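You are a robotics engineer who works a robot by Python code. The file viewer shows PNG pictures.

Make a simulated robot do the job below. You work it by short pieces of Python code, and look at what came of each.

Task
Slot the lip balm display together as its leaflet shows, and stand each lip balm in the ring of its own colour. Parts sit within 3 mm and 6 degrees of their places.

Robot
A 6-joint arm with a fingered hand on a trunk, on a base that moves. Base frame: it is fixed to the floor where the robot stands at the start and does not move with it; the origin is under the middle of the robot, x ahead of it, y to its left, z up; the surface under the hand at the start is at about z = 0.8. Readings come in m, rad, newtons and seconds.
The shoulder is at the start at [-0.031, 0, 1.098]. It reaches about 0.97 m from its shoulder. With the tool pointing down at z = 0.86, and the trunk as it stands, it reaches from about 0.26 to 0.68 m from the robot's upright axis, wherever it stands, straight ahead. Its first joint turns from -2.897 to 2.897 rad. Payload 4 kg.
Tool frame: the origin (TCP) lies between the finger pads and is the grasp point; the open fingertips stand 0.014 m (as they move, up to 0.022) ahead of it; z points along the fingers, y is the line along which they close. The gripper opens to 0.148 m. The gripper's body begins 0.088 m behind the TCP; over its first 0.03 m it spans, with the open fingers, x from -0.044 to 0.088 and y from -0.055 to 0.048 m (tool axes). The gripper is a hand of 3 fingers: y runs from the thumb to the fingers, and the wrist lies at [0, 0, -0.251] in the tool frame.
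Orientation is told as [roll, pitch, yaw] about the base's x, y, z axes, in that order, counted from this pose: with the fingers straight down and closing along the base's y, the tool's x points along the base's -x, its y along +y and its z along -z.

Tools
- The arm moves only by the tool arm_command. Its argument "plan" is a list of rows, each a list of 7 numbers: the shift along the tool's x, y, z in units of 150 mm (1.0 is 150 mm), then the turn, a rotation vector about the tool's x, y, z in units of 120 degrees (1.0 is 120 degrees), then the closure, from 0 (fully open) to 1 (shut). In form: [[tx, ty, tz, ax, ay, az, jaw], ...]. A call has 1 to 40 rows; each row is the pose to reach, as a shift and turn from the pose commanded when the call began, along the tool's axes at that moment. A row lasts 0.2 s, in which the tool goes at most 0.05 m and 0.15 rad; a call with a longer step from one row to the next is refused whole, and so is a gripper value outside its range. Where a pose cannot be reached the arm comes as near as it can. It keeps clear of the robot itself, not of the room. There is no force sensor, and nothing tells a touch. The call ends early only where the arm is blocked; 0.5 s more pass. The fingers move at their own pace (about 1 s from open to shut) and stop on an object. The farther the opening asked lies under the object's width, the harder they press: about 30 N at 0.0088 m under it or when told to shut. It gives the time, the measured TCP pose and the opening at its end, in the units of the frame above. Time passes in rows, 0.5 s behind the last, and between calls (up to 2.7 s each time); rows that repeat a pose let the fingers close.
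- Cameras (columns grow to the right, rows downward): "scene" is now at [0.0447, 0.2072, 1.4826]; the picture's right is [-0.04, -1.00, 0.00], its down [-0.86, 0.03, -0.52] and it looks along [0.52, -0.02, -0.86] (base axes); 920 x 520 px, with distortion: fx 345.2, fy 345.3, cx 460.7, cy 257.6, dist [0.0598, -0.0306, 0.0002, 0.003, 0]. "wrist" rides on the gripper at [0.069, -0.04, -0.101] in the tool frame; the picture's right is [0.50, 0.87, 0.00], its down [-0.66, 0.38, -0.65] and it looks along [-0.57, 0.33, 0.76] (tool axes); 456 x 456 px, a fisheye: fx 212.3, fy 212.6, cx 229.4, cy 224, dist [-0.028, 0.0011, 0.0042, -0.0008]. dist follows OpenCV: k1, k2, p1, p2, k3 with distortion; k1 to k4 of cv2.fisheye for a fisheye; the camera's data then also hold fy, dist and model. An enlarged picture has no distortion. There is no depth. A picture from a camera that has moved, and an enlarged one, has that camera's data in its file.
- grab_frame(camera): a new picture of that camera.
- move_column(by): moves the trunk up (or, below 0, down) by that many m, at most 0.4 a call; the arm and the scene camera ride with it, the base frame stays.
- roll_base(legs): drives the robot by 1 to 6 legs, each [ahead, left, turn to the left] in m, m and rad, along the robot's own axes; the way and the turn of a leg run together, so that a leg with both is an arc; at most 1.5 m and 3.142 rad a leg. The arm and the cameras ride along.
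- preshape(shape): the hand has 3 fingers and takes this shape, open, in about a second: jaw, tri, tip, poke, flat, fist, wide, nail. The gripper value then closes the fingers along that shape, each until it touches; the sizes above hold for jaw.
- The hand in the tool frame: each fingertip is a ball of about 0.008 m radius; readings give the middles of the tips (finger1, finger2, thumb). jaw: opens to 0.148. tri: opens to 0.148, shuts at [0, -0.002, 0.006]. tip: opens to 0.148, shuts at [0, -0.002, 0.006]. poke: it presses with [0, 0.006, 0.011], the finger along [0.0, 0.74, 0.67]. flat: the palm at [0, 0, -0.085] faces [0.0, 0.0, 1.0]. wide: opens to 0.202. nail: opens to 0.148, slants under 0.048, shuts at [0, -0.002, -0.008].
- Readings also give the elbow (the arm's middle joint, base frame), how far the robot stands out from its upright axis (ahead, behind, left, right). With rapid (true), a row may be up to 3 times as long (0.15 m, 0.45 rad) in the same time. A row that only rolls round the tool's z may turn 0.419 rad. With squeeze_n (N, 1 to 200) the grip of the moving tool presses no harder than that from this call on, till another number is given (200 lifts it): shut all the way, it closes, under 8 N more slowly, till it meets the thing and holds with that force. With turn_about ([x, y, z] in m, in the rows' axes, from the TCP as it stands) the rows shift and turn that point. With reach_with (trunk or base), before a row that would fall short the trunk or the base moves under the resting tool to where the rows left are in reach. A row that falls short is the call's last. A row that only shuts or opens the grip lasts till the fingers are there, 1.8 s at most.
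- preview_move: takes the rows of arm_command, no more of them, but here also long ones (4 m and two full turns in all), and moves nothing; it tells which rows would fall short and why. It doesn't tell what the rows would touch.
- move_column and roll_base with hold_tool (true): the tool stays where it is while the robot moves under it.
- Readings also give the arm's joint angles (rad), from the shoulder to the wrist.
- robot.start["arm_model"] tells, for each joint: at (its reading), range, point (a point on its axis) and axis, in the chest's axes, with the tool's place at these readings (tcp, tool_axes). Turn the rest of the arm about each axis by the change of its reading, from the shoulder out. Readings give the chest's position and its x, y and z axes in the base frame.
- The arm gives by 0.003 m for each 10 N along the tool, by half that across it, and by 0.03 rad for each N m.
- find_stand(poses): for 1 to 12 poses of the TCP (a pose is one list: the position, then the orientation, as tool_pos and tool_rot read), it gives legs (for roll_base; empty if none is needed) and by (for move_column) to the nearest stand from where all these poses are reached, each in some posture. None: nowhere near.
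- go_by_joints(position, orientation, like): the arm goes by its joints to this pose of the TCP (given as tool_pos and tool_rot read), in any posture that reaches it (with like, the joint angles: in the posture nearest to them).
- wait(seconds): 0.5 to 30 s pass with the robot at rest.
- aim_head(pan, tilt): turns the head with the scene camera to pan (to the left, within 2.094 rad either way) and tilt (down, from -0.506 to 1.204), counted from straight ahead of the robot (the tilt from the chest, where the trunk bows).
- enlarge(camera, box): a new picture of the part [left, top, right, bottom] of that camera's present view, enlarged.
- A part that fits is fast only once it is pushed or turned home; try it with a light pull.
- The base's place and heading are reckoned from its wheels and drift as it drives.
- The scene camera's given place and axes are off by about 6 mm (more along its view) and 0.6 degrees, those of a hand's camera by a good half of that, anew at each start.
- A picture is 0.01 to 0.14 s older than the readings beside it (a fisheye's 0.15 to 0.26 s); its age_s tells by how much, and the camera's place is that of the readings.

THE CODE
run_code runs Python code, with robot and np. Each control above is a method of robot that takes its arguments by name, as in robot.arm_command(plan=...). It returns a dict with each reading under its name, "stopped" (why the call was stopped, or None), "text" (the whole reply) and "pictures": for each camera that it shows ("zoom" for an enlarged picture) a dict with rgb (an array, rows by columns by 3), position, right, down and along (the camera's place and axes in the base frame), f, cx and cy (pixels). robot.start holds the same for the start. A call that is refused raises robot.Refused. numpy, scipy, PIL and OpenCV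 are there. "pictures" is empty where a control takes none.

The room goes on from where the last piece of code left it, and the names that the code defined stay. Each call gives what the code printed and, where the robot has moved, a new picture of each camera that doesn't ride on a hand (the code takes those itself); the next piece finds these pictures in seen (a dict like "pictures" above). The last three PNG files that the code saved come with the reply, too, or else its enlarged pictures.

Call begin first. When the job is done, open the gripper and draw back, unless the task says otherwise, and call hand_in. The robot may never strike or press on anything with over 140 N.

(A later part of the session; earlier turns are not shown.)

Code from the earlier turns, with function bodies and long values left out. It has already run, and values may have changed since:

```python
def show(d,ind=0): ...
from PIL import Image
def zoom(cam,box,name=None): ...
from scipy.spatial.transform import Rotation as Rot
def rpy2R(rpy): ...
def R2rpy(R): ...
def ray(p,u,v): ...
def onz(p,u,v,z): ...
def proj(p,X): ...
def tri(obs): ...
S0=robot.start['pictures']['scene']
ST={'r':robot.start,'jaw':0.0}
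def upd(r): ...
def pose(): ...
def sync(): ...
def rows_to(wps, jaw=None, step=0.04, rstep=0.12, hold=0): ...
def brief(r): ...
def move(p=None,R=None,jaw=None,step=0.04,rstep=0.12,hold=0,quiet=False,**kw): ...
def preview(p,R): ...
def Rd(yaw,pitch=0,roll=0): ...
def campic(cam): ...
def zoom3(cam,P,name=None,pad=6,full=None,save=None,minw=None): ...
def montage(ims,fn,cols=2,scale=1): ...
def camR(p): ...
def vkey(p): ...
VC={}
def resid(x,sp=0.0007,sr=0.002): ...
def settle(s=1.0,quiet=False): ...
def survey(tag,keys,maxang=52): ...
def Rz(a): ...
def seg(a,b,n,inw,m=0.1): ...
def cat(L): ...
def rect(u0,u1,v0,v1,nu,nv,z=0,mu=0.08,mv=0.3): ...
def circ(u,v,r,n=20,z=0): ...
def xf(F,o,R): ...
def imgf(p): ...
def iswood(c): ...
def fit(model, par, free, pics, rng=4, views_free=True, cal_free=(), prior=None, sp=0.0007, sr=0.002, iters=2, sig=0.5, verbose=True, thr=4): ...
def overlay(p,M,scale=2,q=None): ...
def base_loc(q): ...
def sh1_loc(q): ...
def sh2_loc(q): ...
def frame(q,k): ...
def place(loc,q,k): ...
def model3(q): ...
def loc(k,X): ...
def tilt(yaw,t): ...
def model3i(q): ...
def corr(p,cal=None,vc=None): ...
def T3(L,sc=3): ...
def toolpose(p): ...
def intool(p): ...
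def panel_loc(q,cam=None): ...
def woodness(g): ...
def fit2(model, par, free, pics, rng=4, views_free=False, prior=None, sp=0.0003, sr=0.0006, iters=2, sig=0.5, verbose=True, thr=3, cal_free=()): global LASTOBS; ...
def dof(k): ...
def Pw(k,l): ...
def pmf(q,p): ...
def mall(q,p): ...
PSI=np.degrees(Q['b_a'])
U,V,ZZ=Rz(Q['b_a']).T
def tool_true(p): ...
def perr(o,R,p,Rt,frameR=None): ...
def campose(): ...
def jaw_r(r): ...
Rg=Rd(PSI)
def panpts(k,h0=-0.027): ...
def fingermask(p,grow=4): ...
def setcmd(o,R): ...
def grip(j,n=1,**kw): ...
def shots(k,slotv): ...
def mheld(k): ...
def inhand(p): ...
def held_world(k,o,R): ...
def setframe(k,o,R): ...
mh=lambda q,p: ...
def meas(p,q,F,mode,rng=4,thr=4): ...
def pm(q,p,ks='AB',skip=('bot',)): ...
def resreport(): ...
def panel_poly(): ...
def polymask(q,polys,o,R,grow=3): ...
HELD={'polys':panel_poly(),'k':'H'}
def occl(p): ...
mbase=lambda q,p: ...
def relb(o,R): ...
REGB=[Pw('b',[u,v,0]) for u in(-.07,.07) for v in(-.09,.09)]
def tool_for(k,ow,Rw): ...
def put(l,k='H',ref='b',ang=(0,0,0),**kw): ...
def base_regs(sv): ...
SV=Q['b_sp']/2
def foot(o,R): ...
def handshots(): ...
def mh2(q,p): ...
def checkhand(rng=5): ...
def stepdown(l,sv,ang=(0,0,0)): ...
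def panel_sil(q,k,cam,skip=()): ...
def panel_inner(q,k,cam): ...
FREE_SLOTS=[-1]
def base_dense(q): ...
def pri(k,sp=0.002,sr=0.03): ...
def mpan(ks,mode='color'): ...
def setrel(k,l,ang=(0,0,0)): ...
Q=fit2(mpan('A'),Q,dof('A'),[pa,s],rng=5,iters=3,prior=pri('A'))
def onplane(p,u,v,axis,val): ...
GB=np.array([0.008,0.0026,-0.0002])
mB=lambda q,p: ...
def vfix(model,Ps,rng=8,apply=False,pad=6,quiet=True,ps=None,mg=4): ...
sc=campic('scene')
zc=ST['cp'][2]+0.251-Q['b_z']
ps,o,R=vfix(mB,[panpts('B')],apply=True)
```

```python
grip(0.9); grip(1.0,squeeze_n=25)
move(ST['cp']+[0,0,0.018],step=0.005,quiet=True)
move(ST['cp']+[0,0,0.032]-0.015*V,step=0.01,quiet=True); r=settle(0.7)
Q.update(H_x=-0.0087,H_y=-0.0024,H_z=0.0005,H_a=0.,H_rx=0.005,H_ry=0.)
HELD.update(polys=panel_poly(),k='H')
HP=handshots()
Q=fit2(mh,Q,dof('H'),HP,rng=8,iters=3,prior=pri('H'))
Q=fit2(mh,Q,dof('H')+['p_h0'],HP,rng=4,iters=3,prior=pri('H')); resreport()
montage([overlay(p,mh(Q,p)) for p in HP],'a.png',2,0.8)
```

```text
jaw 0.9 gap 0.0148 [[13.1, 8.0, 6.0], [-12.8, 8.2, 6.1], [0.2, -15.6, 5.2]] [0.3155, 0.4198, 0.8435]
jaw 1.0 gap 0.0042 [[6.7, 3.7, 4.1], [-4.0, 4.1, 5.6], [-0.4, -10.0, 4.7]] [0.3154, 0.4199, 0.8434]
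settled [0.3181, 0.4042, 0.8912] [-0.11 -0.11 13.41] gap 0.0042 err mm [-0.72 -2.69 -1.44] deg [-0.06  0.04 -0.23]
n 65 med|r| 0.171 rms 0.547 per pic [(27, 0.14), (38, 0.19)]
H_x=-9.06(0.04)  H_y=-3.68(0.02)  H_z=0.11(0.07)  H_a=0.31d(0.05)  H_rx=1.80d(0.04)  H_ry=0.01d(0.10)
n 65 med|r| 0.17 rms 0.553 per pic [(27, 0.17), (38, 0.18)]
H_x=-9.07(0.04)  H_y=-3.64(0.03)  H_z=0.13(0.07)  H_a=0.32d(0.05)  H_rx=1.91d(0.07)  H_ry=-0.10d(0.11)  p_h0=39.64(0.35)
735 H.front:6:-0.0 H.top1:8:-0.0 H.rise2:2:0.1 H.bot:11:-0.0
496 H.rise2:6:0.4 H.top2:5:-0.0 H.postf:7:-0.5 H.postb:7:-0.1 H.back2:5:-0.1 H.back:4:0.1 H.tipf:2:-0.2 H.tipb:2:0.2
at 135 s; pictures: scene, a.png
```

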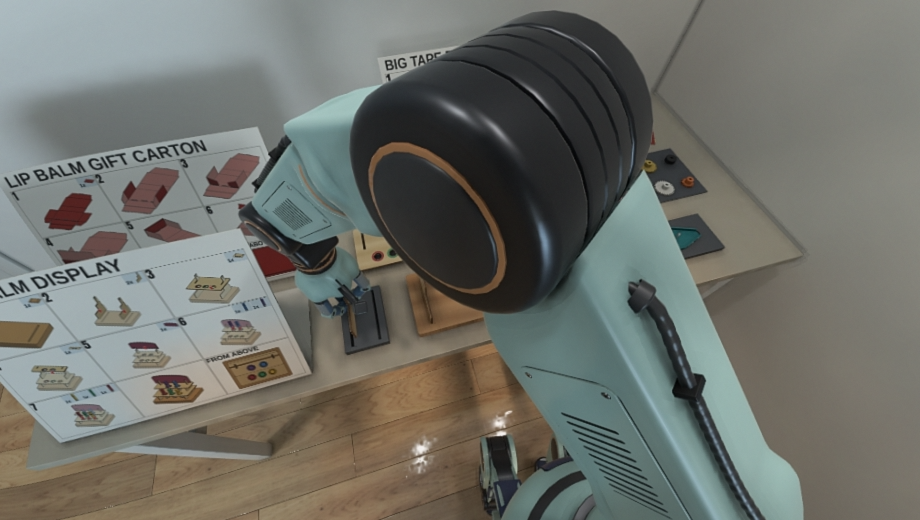

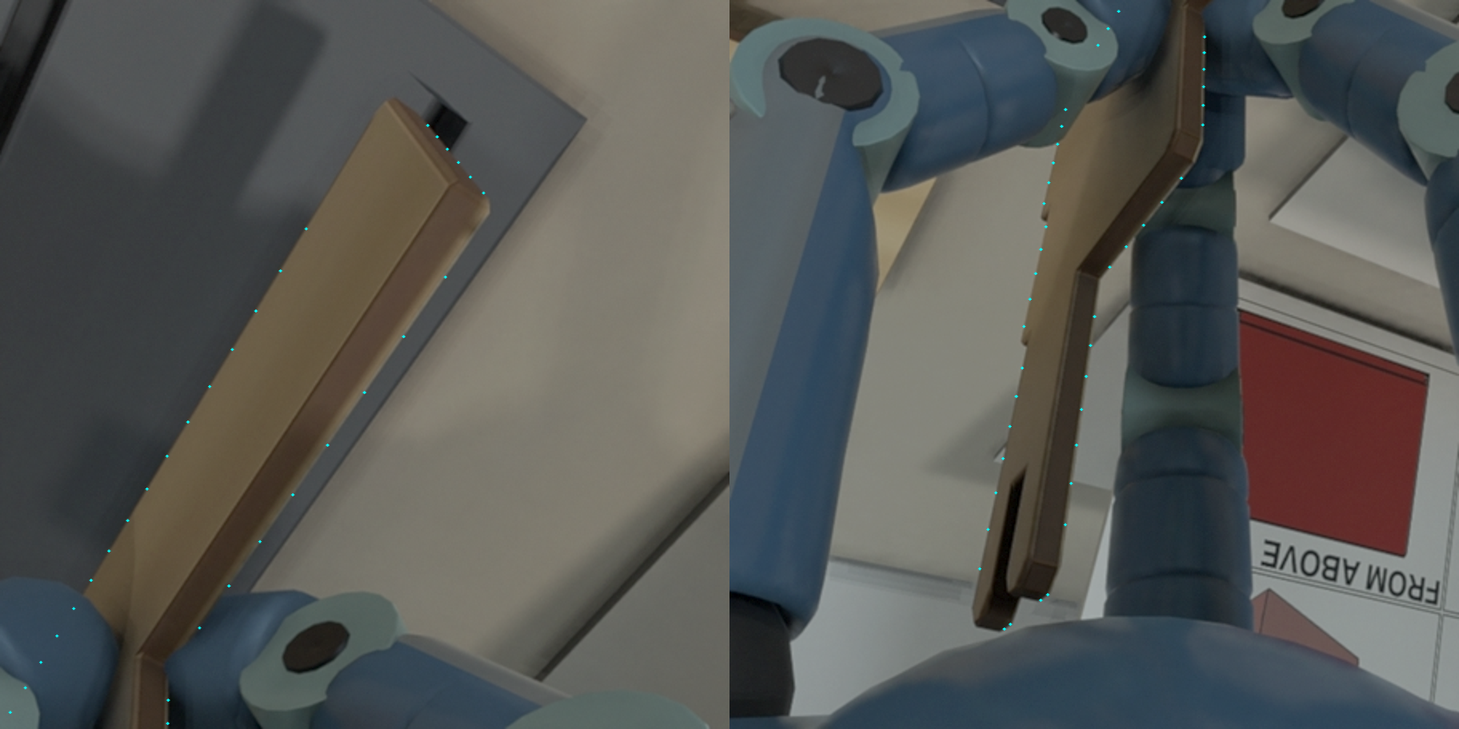

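```python
Q['p_h0']=0.0395
put([0,0.19,0.165]); put([0,-SV,0.165]); put([0,-SV,0.065],step=0.025); settle(0.7,True)
def base_regs(sv):
    return [[Pw('b',[u,v,0]) for u in(-.068,-0.01) for v in(sv-.03,sv+.02)],
            [Pw('b',[u,v,0]) for u in(-.06,.07) for v in(sv-.03,sv+.03)],
            [Pw('b',[u,v,0]) for u in(-.068,.03) for v in(-.07,.09)]]
ps,o,R=vfix(mbase,base_regs(-SV),apply=True); print(relb(*held_world('H',o,R)),foot(o,R)); resreport()
setframe('B',*held_world('H',o,R))
s=zoom3('scene',[Pw('B',[-.055,0,-.04]),Pw('B',[0,0,.03]),Pw('b',[-.06,-SV,0])],minw=100)
mm=lambda p:{**mbase(Q,p),**pm(Q,p,'B',skip=())}
montage([overlay(p,mm(p)) for p in ps],'a.png',3,0.55)
Image.fromarray(overlay(s,mm(s),2)[:,400:1500]).save('b.png')
```

```text
fix n 159 med 0.14 vision-cmd mm [-1.6  -0.01 -2.94] deg [ 0.33  0.12 -0.05] | corr [-0.06 -0.14 -0.37] [-0.01  0.05 -0.06]
(array([ -1.6 , -60.29,  62.06]), array([ 0.33,  0.12, -0.05])) [array([-54.69, -60.01,  22.17]), array([ 51.31, -60.1 ,  21.94])]
602 b.out:24:-0.1 b.slots:20:-0.0
454 b.out:31:-0.2 b.slots:25:0.0
296 b.out:34:-0.1 b.slots:25:-0.0
at 140 s; pictures: scene, a.png, b.png
```

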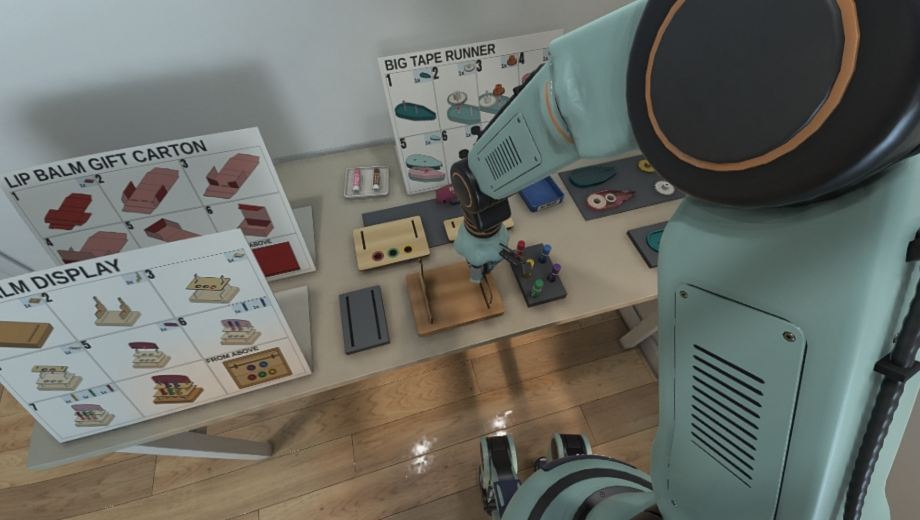

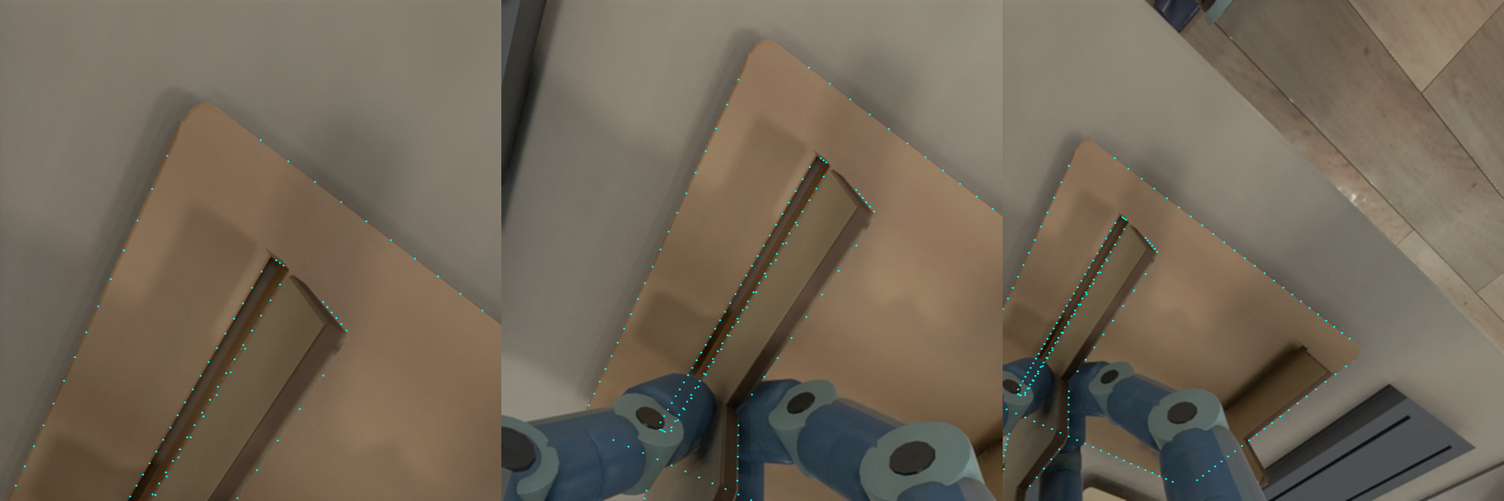

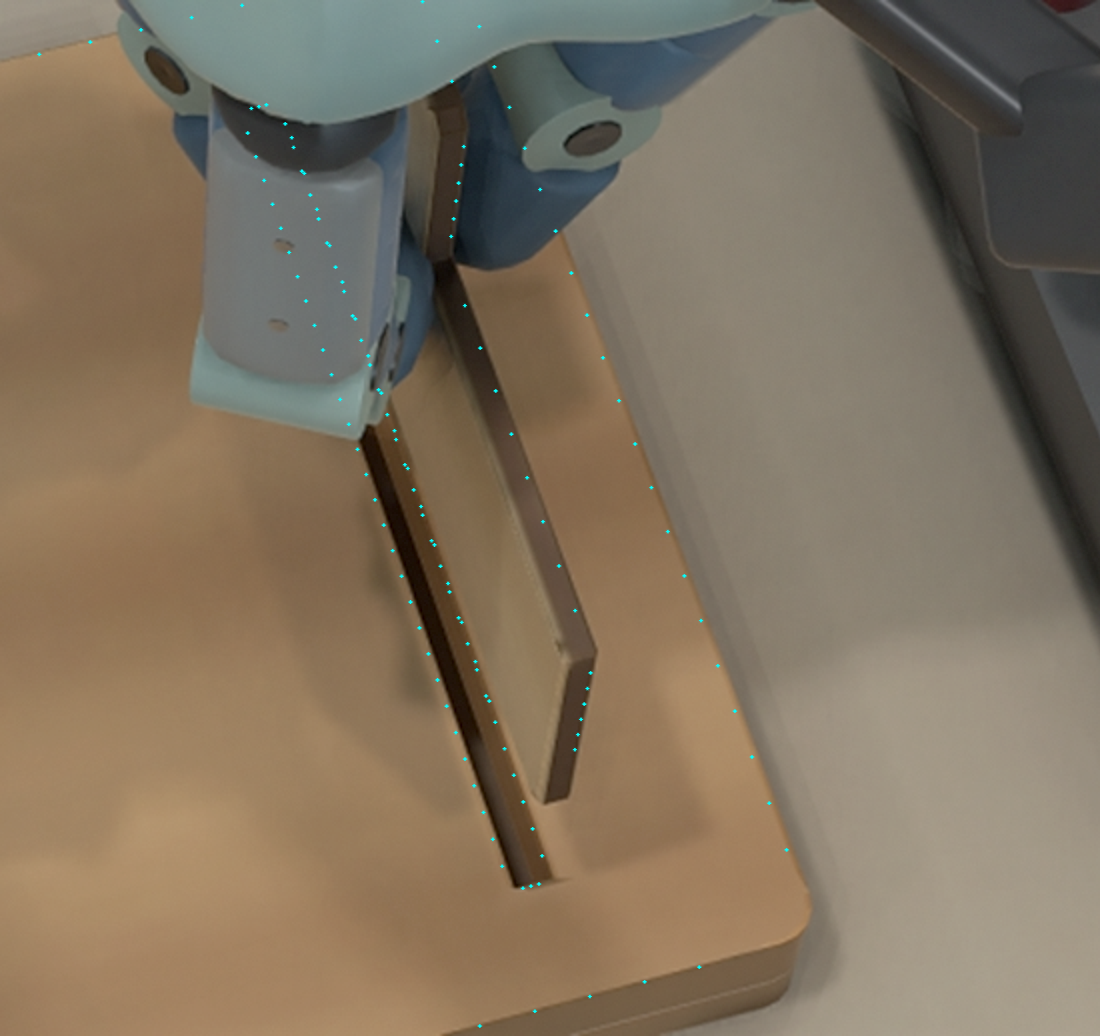

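```python
def servo(l,model,regs,ang=(0,0,0),gain=1.0,step=0.003,k='H'):
    global o,R,ps
    put(l,step=step,ang=ang,k=k); settle(0.6,True)
    ps,o,R=vfix(model,regs() if callable(regs) else regs)
    e=relb(*held_world(k,o,R)); print('   ->',e)
    dR=Rot.from_matrix(R@ST['cR'].T).as_rotvec()
    setcmd(ST['cp']+gain*(o-ST['cp']),Rot.from_rotvec(gain*dR).as_matrix()@ST['cR'])
    return e
for z in(0.048,0.044,0.042):
    e=servo([0,-SV,z],mbase,base_regs(-SV),step=0.005)
print(foot(o,R))
s=zoom3('scene',[Pw('b',[-.06,-SV,0]),Pw('b',[0,-SV,0.06])],minw=100)
montage([overlay(ps[0],{}),overlay(s,{},2)[100:1012,450:1362]],'a.png',2,0.8)
```

```text
fix n 142 med 0.14 vision-cmd mm [ 0.91 -0.64  1.3 ] deg [-0.14 -0.29 -0.06] | corr [-0.9  -0.2  -0.03] [ 0.16  0.04 -0.04]
   -> (array([  0.9 , -60.91,  49.26]), array([-0.14, -0.29, -0.06]))
fix n 136 med 0.25 vision-cmd mm [0.05 0.93 0.07] deg [-0.17  0.17 -0.05] | corr [0.38 0.84 1.  ] [-0.13 -0.08 -0.09]
   -> (array([  0.05, -59.34,  44.11]), array([-0.17,  0.17, -0.05]))
fix n 101 med 0.18 vision-cmd mm [ 0.83 -0.4  -0.86] deg [ 0.32  0.05 -0.11] | corr [-0.4  -0.69 -1.58] [-0.1   0.01 -0.07]
   -> (array([  0.82, -60.67,  41.13]), array([ 0.32,  0.05, -0.11]))
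[array([-52.21, -60.34,   1.18]), array([ 53.79, -60.55,   1.09])]
at 144 s; pictures: scene, a.png
```

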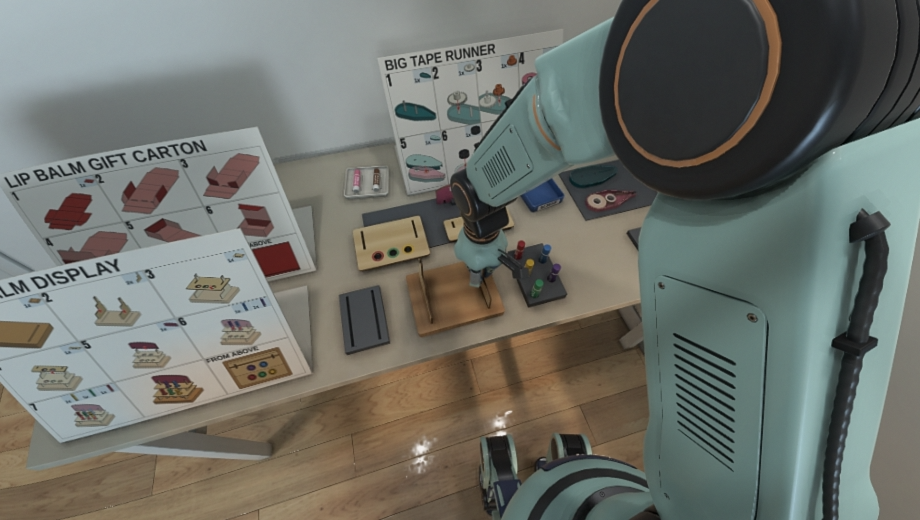

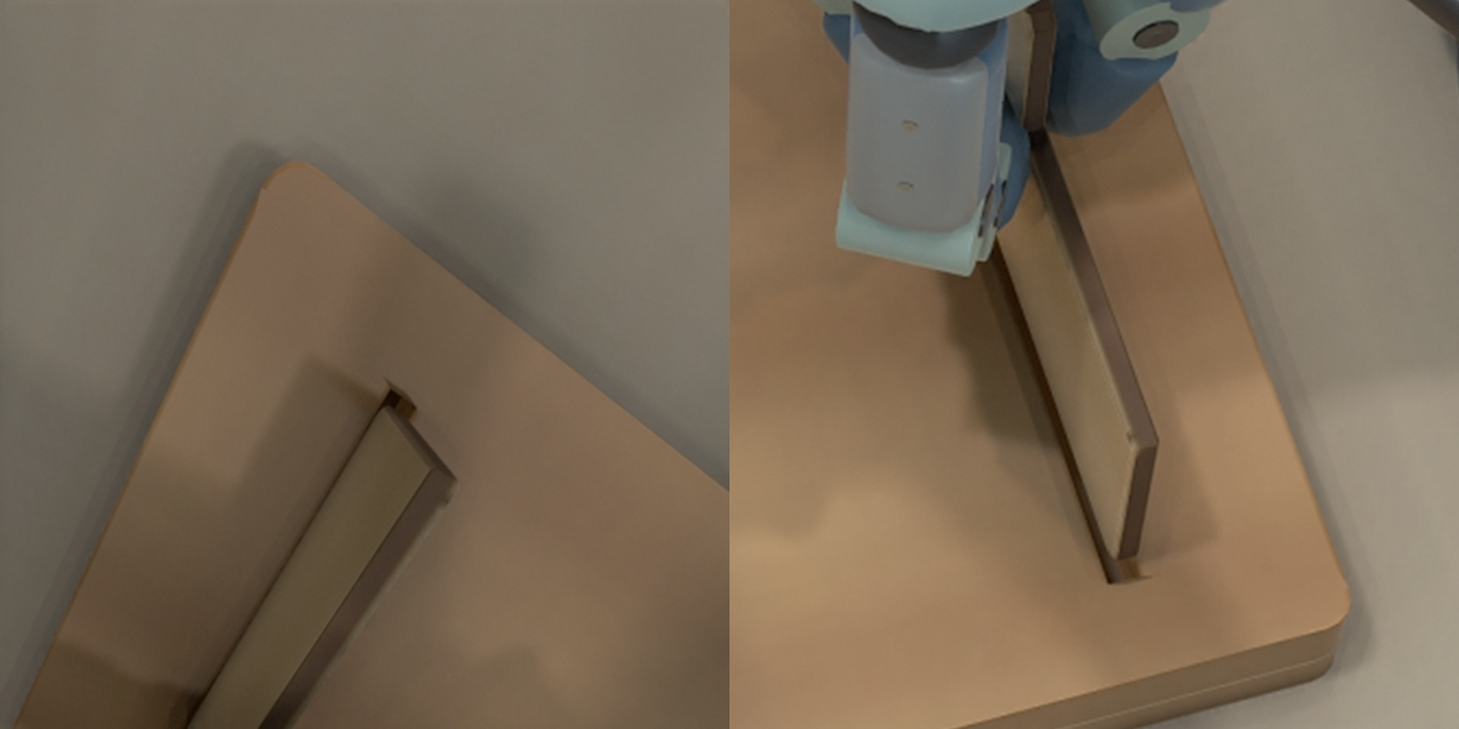

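```python
setcmd(ST['cp']-0.4*(0.00083*U-0.0004*V-0.00086*ZZ),ST['cR'])
for z in(0.039,0.0365):
    e=servo([0,-SV,z],mbase,base_regs(-SV),step=0.002,gain=0.4)
print(foot(o,R))
setframe('B',*held_world('H',o,R))
s=zoom3('scene',[Pw('b',[-.06,-SV,0]),Pw('b',[0,-SV,0.06])],minw=100)
montage([overlay(ps[0],mm(ps[0])),overlay(s,{},2)[100:1012,450:1362]],'a.png',2,0.8)
```

```text
fix n 97 med 0.21 vision-cmd mm [ 0.08 -0.46 -0.62] deg [-0.13 -0.14  0.13] | corr [ 0.5  -0.28 -1.28] [-0.1   0.   -0.03]
   -> (array([  0.09, -60.77,  38.37]), array([-0.13, -0.14,  0.13]))
fix n 96 med 0.15 vision-cmd mm [ 0.42 -0.27 -1.26] deg [-0.06 -0.05  0.08] | corr [ 0.32 -0.33 -1.25] [-0.08  0.   -0.22]
   -> (array([  0.43, -60.56,  35.24]), array([-0.06, -0.05,  0.08]))
[array([-52.54, -60.68,  -4.81]), array([ 53.46, -60.54,  -4.71])]
at 146 s; pictures: scene, a.png
```

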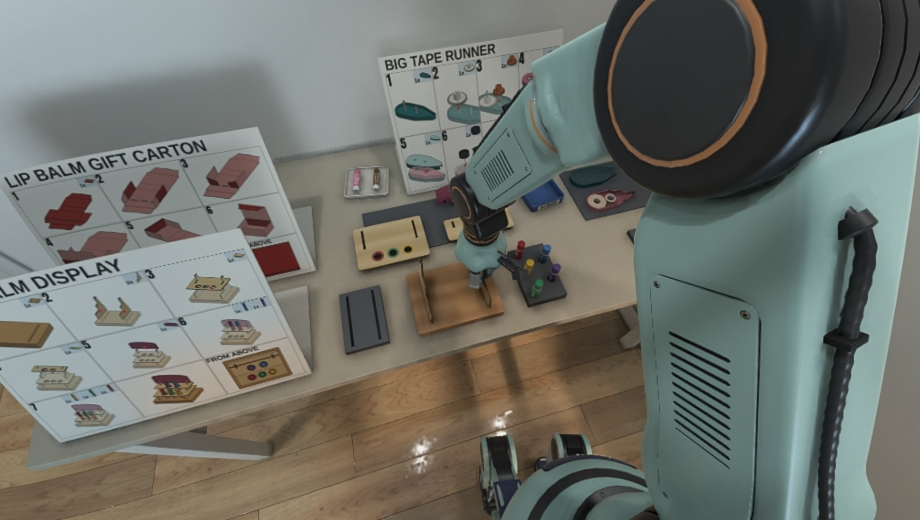

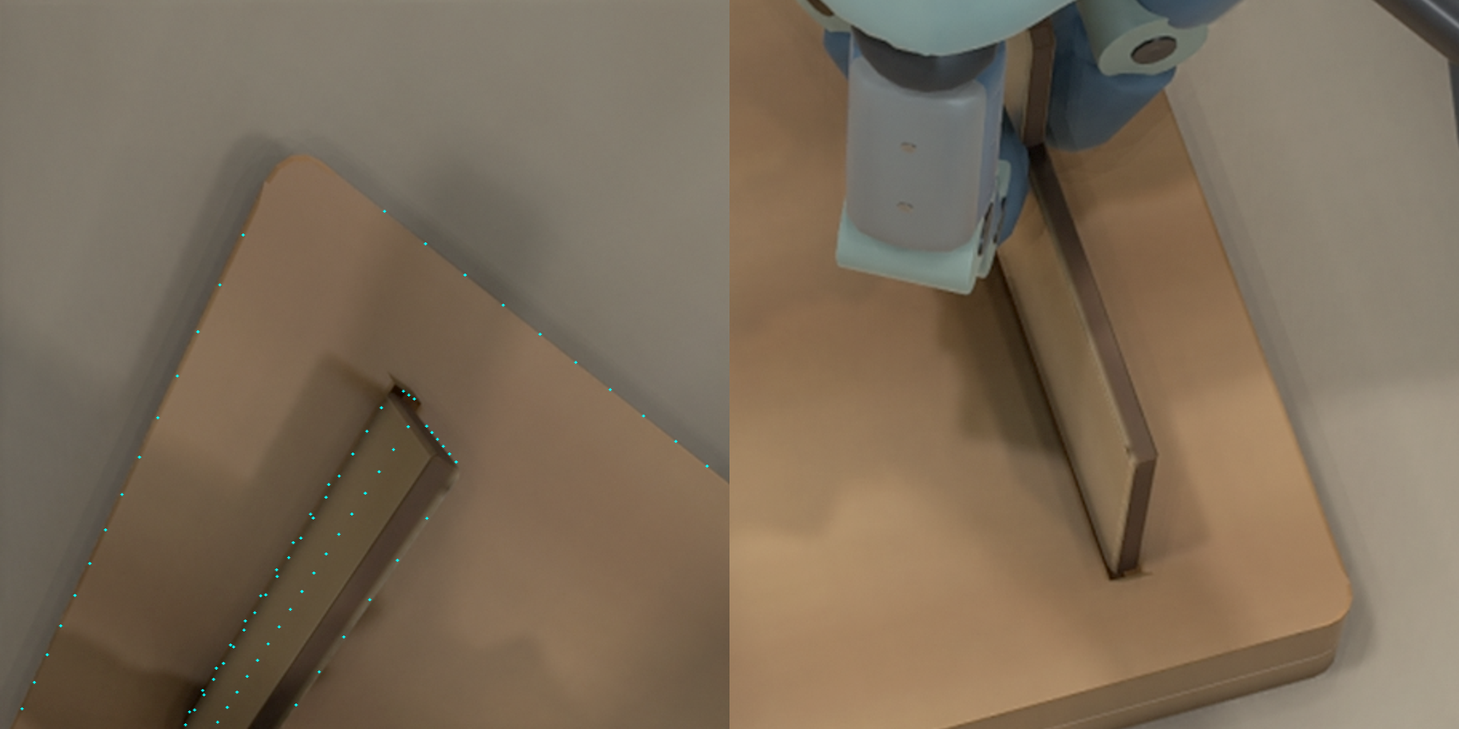

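```python
e=servo([0,-SV,0.030],mbase,base_regs(-SV),step=0.002,gain=0.4)
e=servo([0,-SV,0.025],mbase,base_regs(-SV),step=0.002,gain=0.0)
e=servo([0,-SV,0.020],mbase,base_regs(-SV),step=0.002,gain=0.0)
q1,hp=checkhand()
e=servo([0,-SV,0.025],mbase,base_regs(-SV),step=0.002,gain=0.0)
q1,hp=checkhand()
montage([overlay(p,mh2(q1,p)) for p in hp],'a.png',2,0.8)
```

```text
fix n 95 med 0.1 vision-cmd mm [-0.44 -0.05 -3.03] deg [ 0.04 -0.2   0.02] | corr [-1.83 -0.12 -3.17] [-0.03  0.02 -0.18]
   -> (array([ -0.44, -60.34,  26.94]), array([ 0.04, -0.2 ,  0.02]))
fix n 94 med 0.11 vision-cmd mm [-0.33  0.13 -1.27] deg [-0.06 -0.23  0.03] | corr [-0.25 -0.36 -3.77] [-0.04  0.01 -0.21]
   -> (array([ -0.33, -60.16,  23.7 ]), array([-0.06, -0.23,  0.03]))
fix n 93 med 0.11 vision-cmd mm [-0.36 -0.26  2.47] deg [ 0.   -0.37  0.04] | corr [-0.8   0.69 -4.25] [-0.05  0.02 -0.22]
   -> (array([ -0.36, -60.55,  22.41]), array([ 0.  , -0.37,  0.04]))
n 57 med|r| 0.312 rms 0.623 per pic [(11, 0.3), (46, 0.32)]
H_x=-9.48(0.27)  H_y=-3.89(0.12)  H_z=1.59(0.20)  H_a=0.60d(0.10)  H_rx=0.94d(0.16)  H_ry=2.14d(0.40)
fix n 91 med 0.1 vision-cmd mm [-0.31 -0.2  -1.68] deg [-0.   -0.2   0.08] | corr [ 0.25  0.59 -4.2 ] [-0.05  0.   -0.29]
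   -> (array([ -0.31, -60.5 ,  23.28]), array([-0.  , -0.2 ,  0.08]))
n 56 med|r| 0.27 rms 0.555 per pic [(10, 0.21), (46, 0.31)]
H_x=-9.27(0.25)  H_y=-3.73(0.11)  H_z=0.94(0.19)  H_a=0.51d(0.09)  H_rx=0.93d(0.15)  H_ry=1.31d(0.40)
at 152 s; pictures: scene, a.png
```

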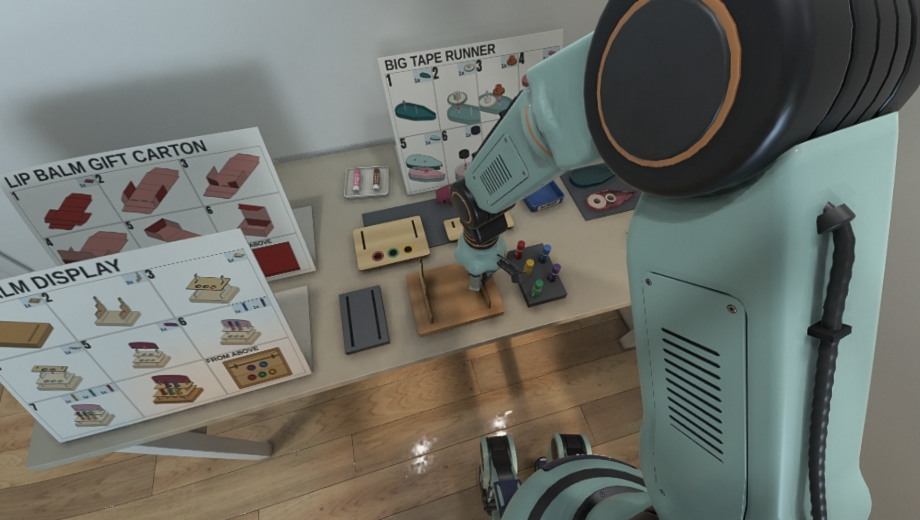

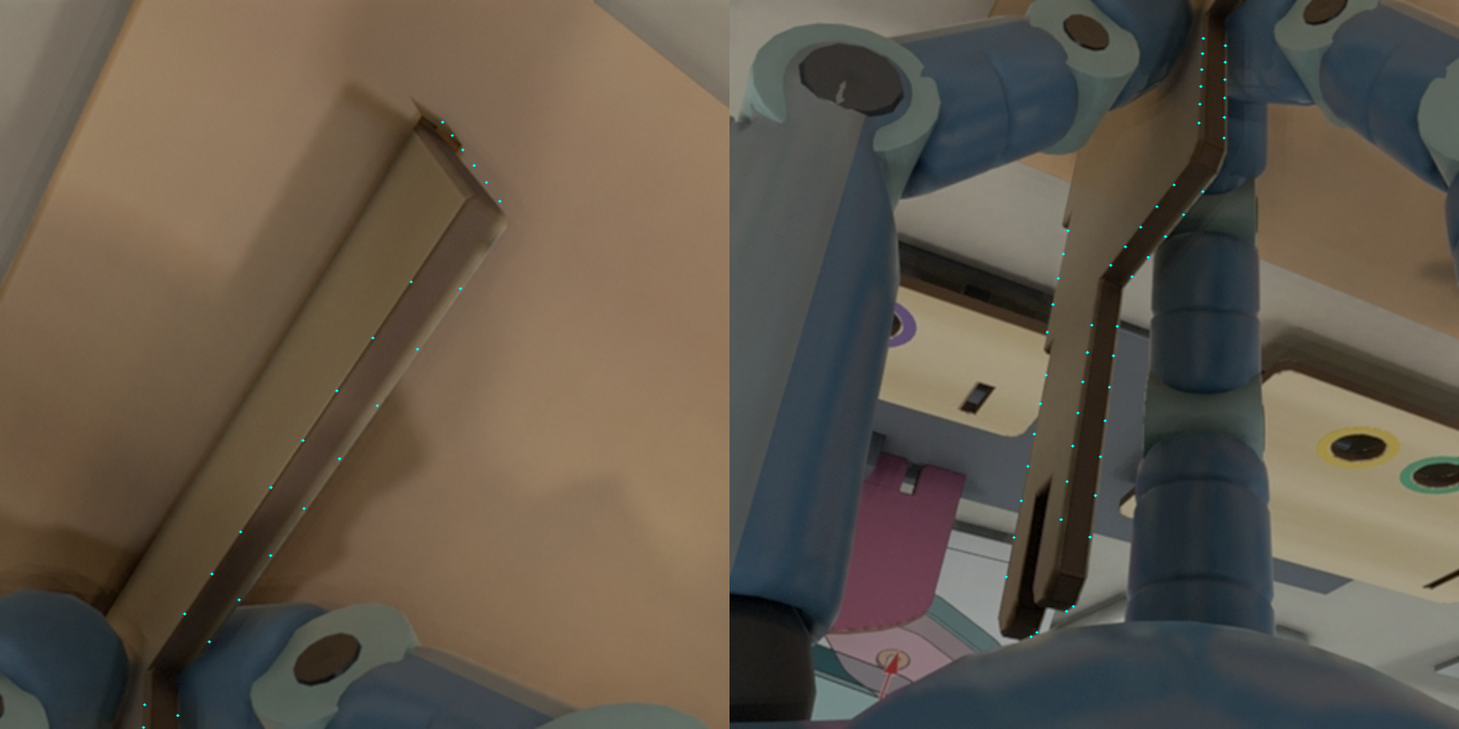

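```python
grip(1.0,squeeze_n=2)
q1,hp=checkhand()
r=upd(robot.arm_command(plan=[[0,0,0,0,0,0,j] for j in(0.975,0.95,0.925,0.9,0.87,0.84,0.8)])); ST['jaw']=0.8
r=settle(1.5,True); print(r['fingertips'])
q1,hp=checkhand(10)
montage([overlay(p,mh2(Q,p)) for p in hp],'a.png',2,0.8)
```

```text
jaw 1.0 gap 0.005 [[7.1, 5.1, 5.3], [-5.5, 4.9, 4.9], [-0.3, -11.1, 5.9]] [0.383, 0.1523, 0.8471]
n 56 med|r| 0.141 rms 0.499 per pic [(11, 0.05), (45, 0.14)]
H_x=-9.11(0.29)  H_y=-4.22(0.13)  H_z=0.33(0.23)  H_a=0.50d(0.09)  H_rx=2.02d(0.16)  H_ry=1.05d(0.45)
[[0.0187, 0.0111, 0.006], [-0.0194, 0.0114, 0.0065], [-0.0001, -0.0229, 0.0058]]
n 52 med|r| 0.195 rms 0.4 per pic [(10, 0.11), (42, 0.22)]
H_x=-8.98(0.36)  H_y=-3.73(0.13)  H_z=1.11(0.24)  H_a=0.55d(0.09)  H_rx=1.56d(0.16)  H_ry=1.19d(0.44)
at 158 s; pictures: scene, a.png
```

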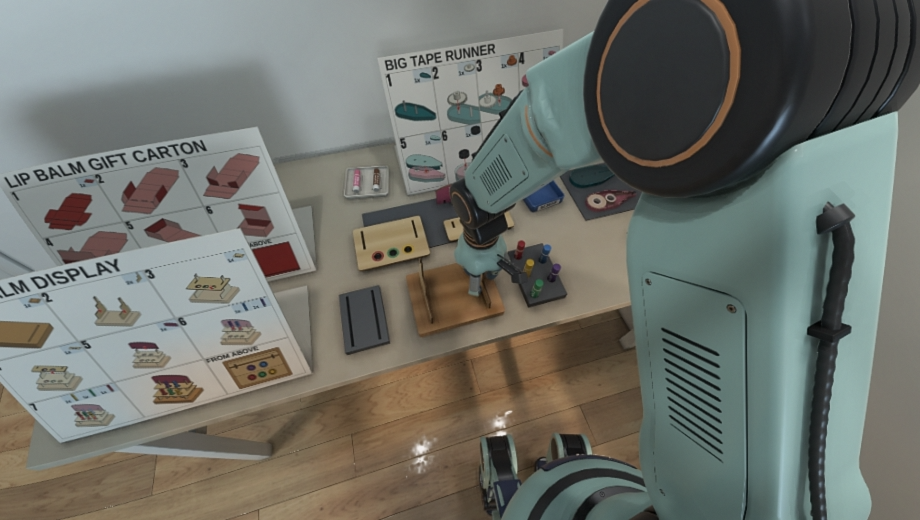

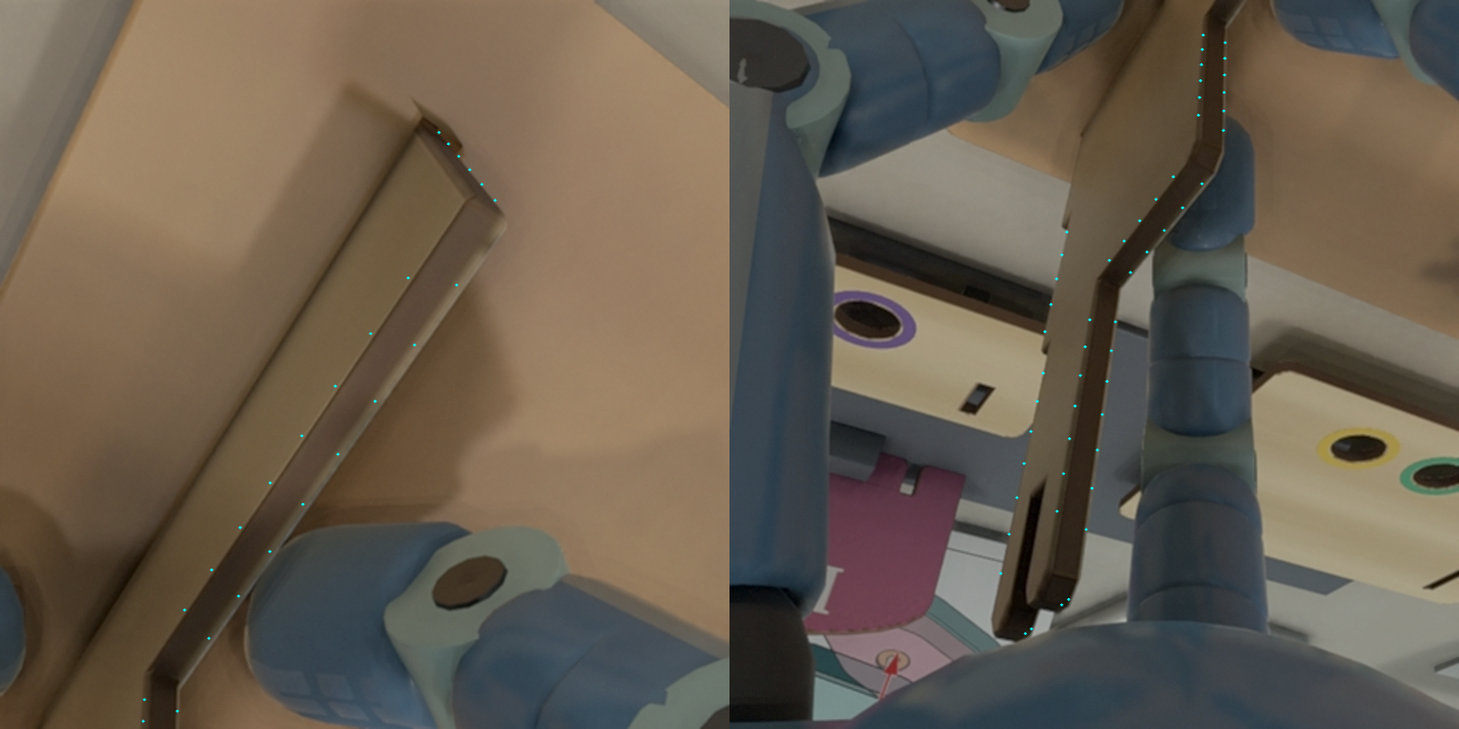

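```python
HELD.clear(); FREE_SLOTS.clear()
move(ST['cp']+[0,0,0.10],step=0.02,quiet=True)
move(Pw('b',[0.018,SV+0.001,0.135]),Rg,jaw=0.72,quiet=True); settle(0.7,True)
setrel('B',[0,-SV,0.0268])
def panmask(p,ks='AB',grow=3):
    q=corr(p); m=np.zeros(p['rgb'].shape[:2],bool)
    for k in ks: m|=polymask(q,panel_poly(),*frame(Q,k),grow=grow)
    return m
mAB=lambda q,p:{**mbase(q,p),**mpan('AB')(q,p)}
full=campic('wrist')
ps=[zoom3('wrist',panpts('A')+[Pw('b',[-.07,.09,0])],full=full),zoom3('wrist',[Pw('b',[u,v,0]) for u in(-.04,.07) for v in(-.07,.09)]+panpts('B')[1::2],full=full)]
ps,o,R=vfix(lambda q,p:{**mbase(q,p),**mpan('A')(q,p)},None,ps=ps,rng=6,apply=True); resreport()
s=zoom3('scene',panpts('B')+REGB); s['mask']=fingermask(s,1)
fit2(mbase,Q,[],[s],views_free=True,sp=0.001,sr=0.0005); print(VC[vkey(s)])
Q=fit2(mpan('B'),Q,dof('B'),[ps[1],s],rng=4,iters=3,prior=pri('B')); print(relb(*frame(Q,'B')))
montage([overlay(p,mAB(Q,p)) for p in ps],'a.png',2,0.8)
Image.fromarray(overlay(s,mAB(Q,s),1)).save('b.png')
```

```text
fix n 245 med 0.43 vision-cmd mm [ 1.76 -0.69 -1.24] deg [-0.18  0.25 -0.47] | corr [-0.07  1.82 -1.09] [-0.12 -0.02 -0.39]
577 b.out:26:0.4 A.front:6:0.6 A.top1:7:-0.3 A.rise2:6:-0.5 A.top2:5:-0.7 A.postf:7:-0.2 A.postb:7:0.1 A.back2:4:-0.2 A.back:6:0.1 A.tipf:2:0.7 A.tipb:2:1.6 A.itop1:8:1.3 A.irise2:6:1.0 A.itop2:5:0.8 A.ipostf:7:0.3
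176 b.out:68:-0.7 A.front:6:0.1 A.top1:8:-0.4 A.rise2:6:0.1 A.top2:5:-0.2 A.postf:7:-0.0 A.postb:7:-1.7 A.back2:5:-0.2 A.back:3:-0.2 A.tipf:2:-0.0 A.tipb:1:-0.3 A.itop1:5:0.7 A.irise2:6:0.3 A.itop2:5:0.4 A.ipostf:7:0.5
n 81 med|r| 0.247 rms 0.327 per pic [(81, 0.25)]

[-0.0003  0.0006 -0.0004  0.0002  0.0001 -0.0004]
n 157 med|r| 0.461 rms 0.908 per pic [(77, 0.44), (80, 0.48)]
B_x=375.96(0.15)  B_y=147.74(0.05)  B_z=842.28(0.26)  B_a=14.13d(0.06)  B_rx=0.36d(0.12)  B_ry=0.61d(0.23)
(array([  1.58, -61.  ,  23.76]), array([0.36, 0.61, 0.24]))
at 161 s; pictures: scene, a.png, b.png
```

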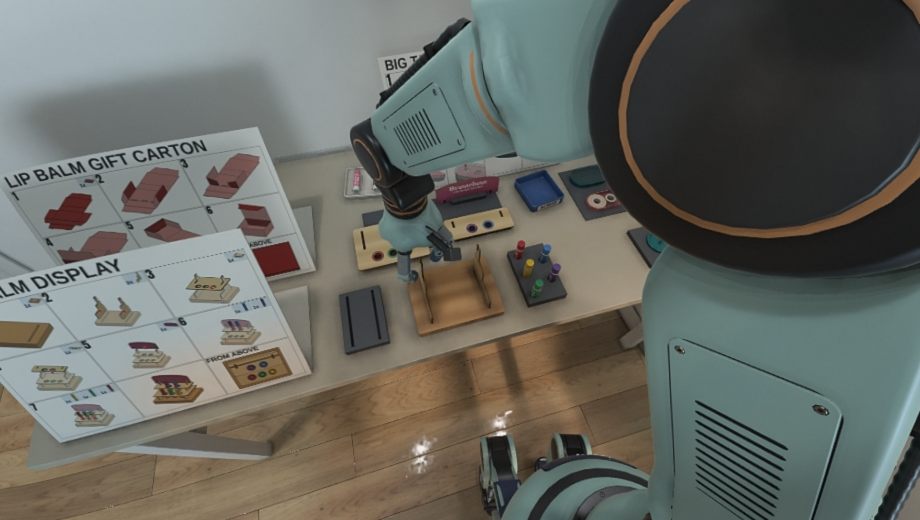

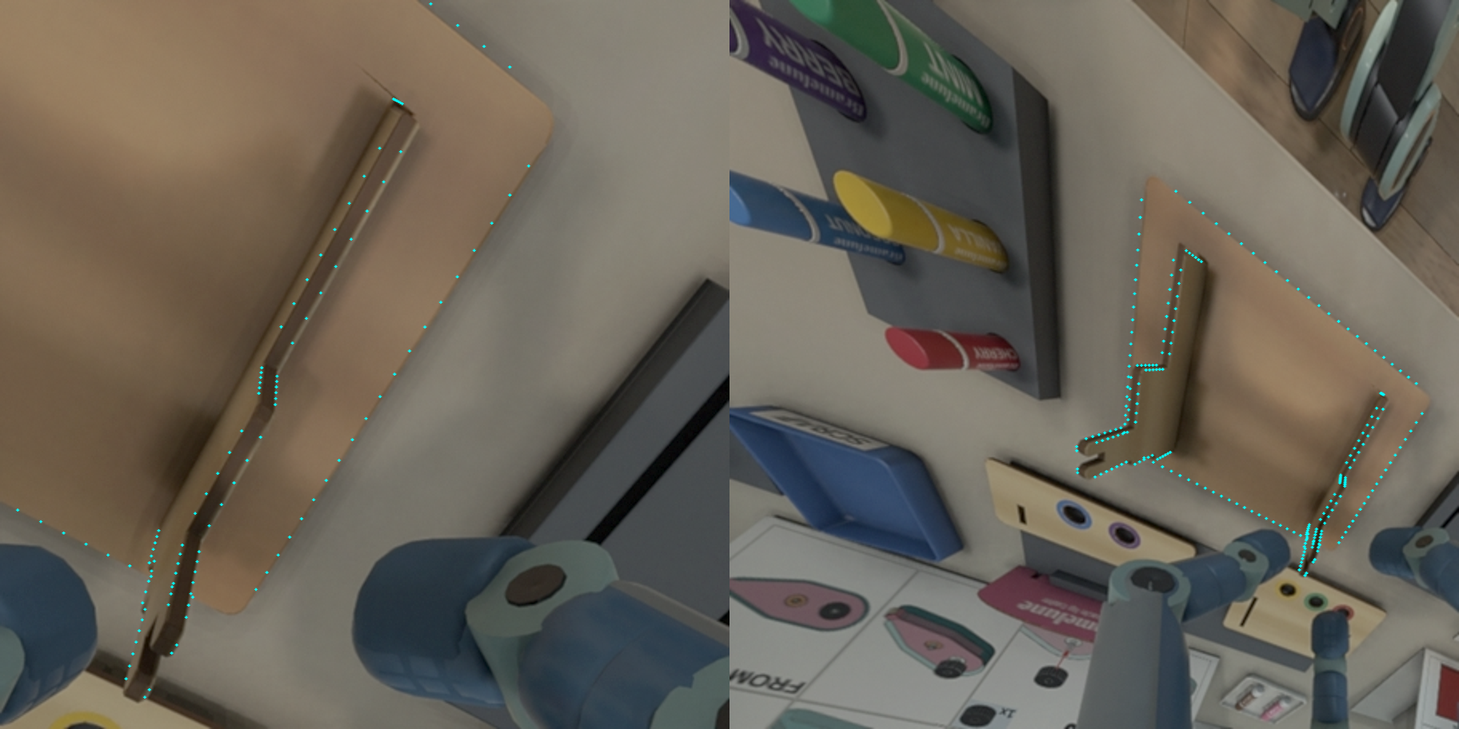

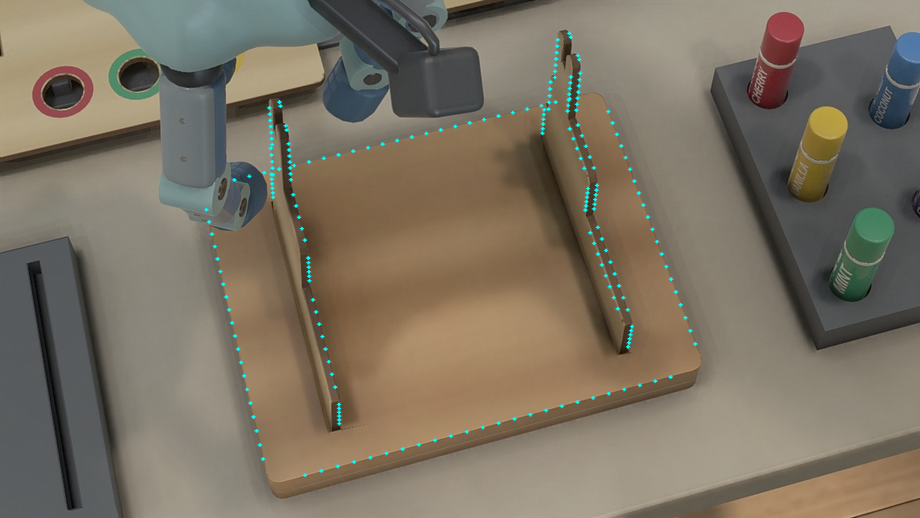

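```python
TA=[0.018,SV+0.0033,0.0268+0.024]
move(Pw('b',TA)+[0,0,0.03],Rg,step=0.015,quiet=True)
move(Pw('b',TA),Rg,step=0.01,quiet=True); settle(0.7,True)
def regsA(): return [panpts('A')+[Pw('b',[-.07,.09,0])],[Pw('b',[u,v,0]) for u in(-.04,.07) for v in(-.07,.09)]]
def occl(p):
    m=fingermask(p)
    if HELD: m|=polymask(corr(inhand(p)),HELD['polys'],*frame(Q,HELD['k']))
    return m
ps,o,R=vfix(mbase,regsA(),rng=8); resreport(); print(loc('b',o)*1000)
montage([overlay(p,mAB(Q,p)) for p in ps],'a.png',2,0.8)
```

```text
fix n 68 med 0.14 vision-cmd mm [-1.75  0.86  2.4 ] deg [ 0.11 -0.26  0.33] | corr [-0.69  0.1  -1.17] [-0.01  0.02 -0.16]
349 b.out:18:0.1
167 b.out:50:0.0
[16.2534 64.4422 53.2036]
at 164 s; pictures: scene, a.png
```

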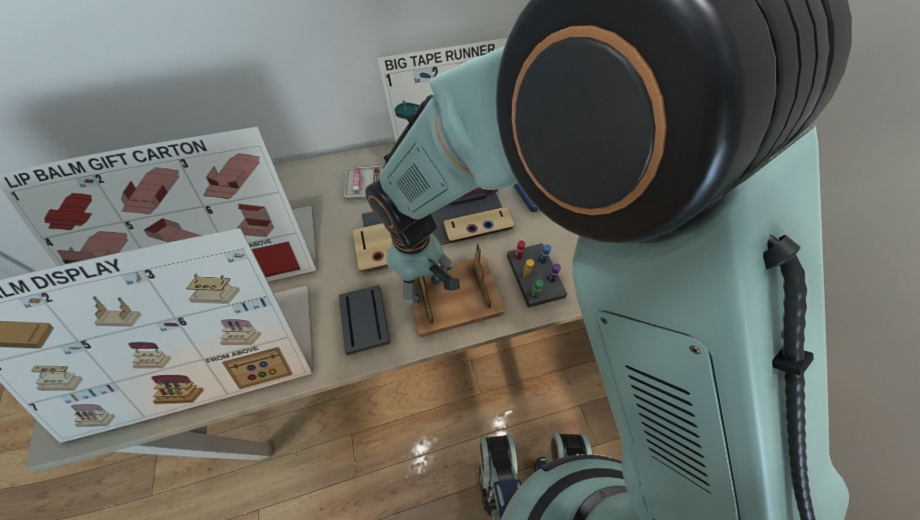

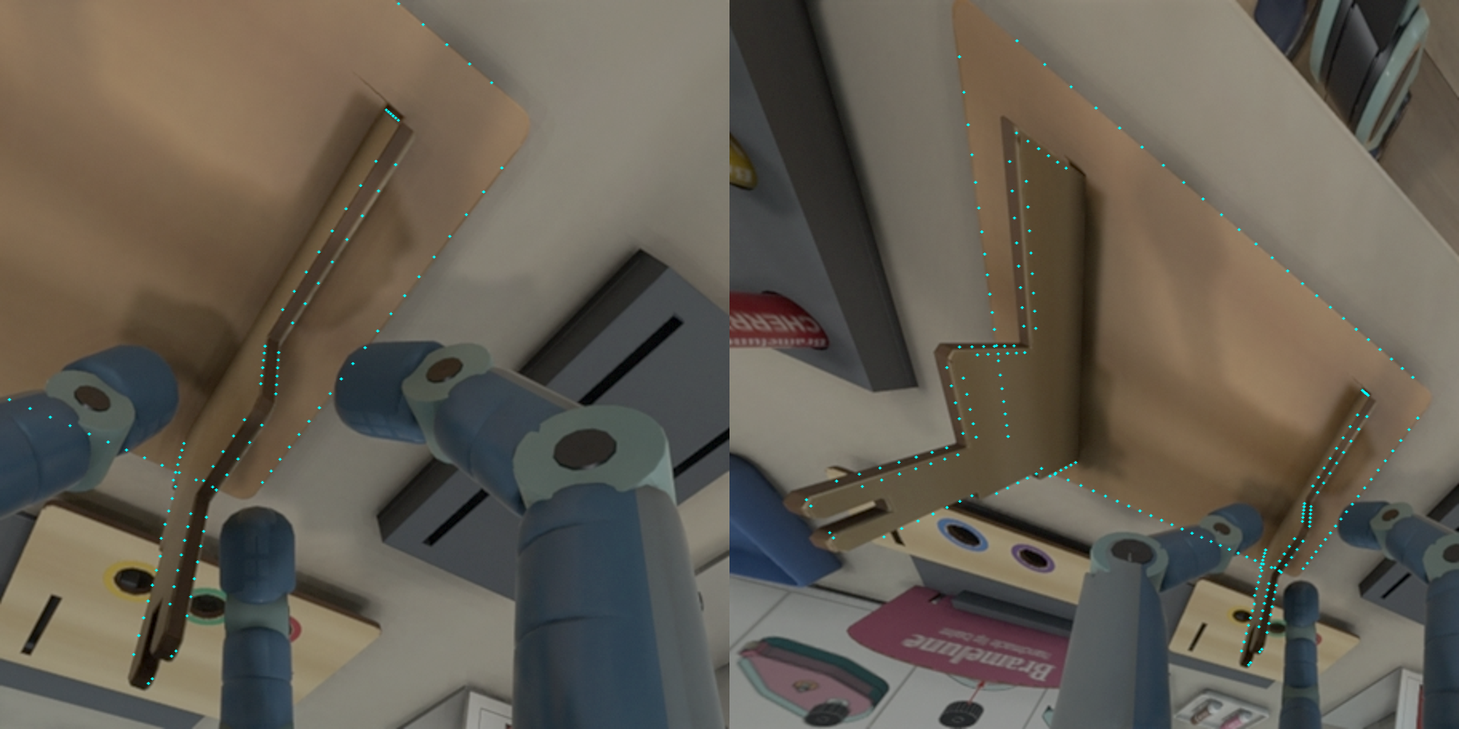

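```python
setrel('B',[0,-SV,0.028]); setrel('A',[0.0003,SV-0.0021,0.028],(3.4,0,0))
for p in ps: p['mask']=fingermask(p,1)
Q=fit2(mpan('AB'),Q,dof('A')+dof('B'),ps,rng=3,iters=3,prior={**pri('A',.001,.01),**pri('B',.001,.01)}); print(relb(*frame(Q,'A')),relb(*frame(Q,'B')))
a0=[overlay(p,mAB(Q,p)) for p in ps]
setcmd(o,R)
move(Pw('b',TA)+[0,0,0.002],Rg,step=0.005,quiet=True); settle(0.6,True)
ps,o,R=vfix(mAB,regsA(),rng=4); print(loc('b',o)*1000)
montage(a0,'a.png',2,0.8)
```

```text
n 234 med|r| 0.302 rms 0.786 per pic [(79, 0.31), (155, 0.3)]
A_x=345.35(0.07)  A_y=262.81(0.07)  A_z=846.60(0.20)  A_a=14.27d(0.08)  A_rx=3.48d(0.11)  A_ry=0.87d(0.27)  B_x=374.73(0.10)  B_y=148.06(0.11)  B_z=845.86(0.20)  B_a=13.95d(0.12)  B_rx=-0.09d(0.24)  B_ry=-0.01d(0.23)
(array([-0.51, 58.04, 28.08]), array([3.48, 0.87, 0.38])) (array([  0.46, -60.4 ,  27.35]), array([-0.09, -0.01,  0.06]))
fix n 301 med 0.3 vision-cmd mm [-0.64  0.37  0.63] deg [-0.05  0.13  0.38] | corr [-0.05  1.08  0.14] [-0.03  0.1  -0.05]
[17.3638 63.9545 53.4255]
at 165 s; pictures: scene, a.png
```

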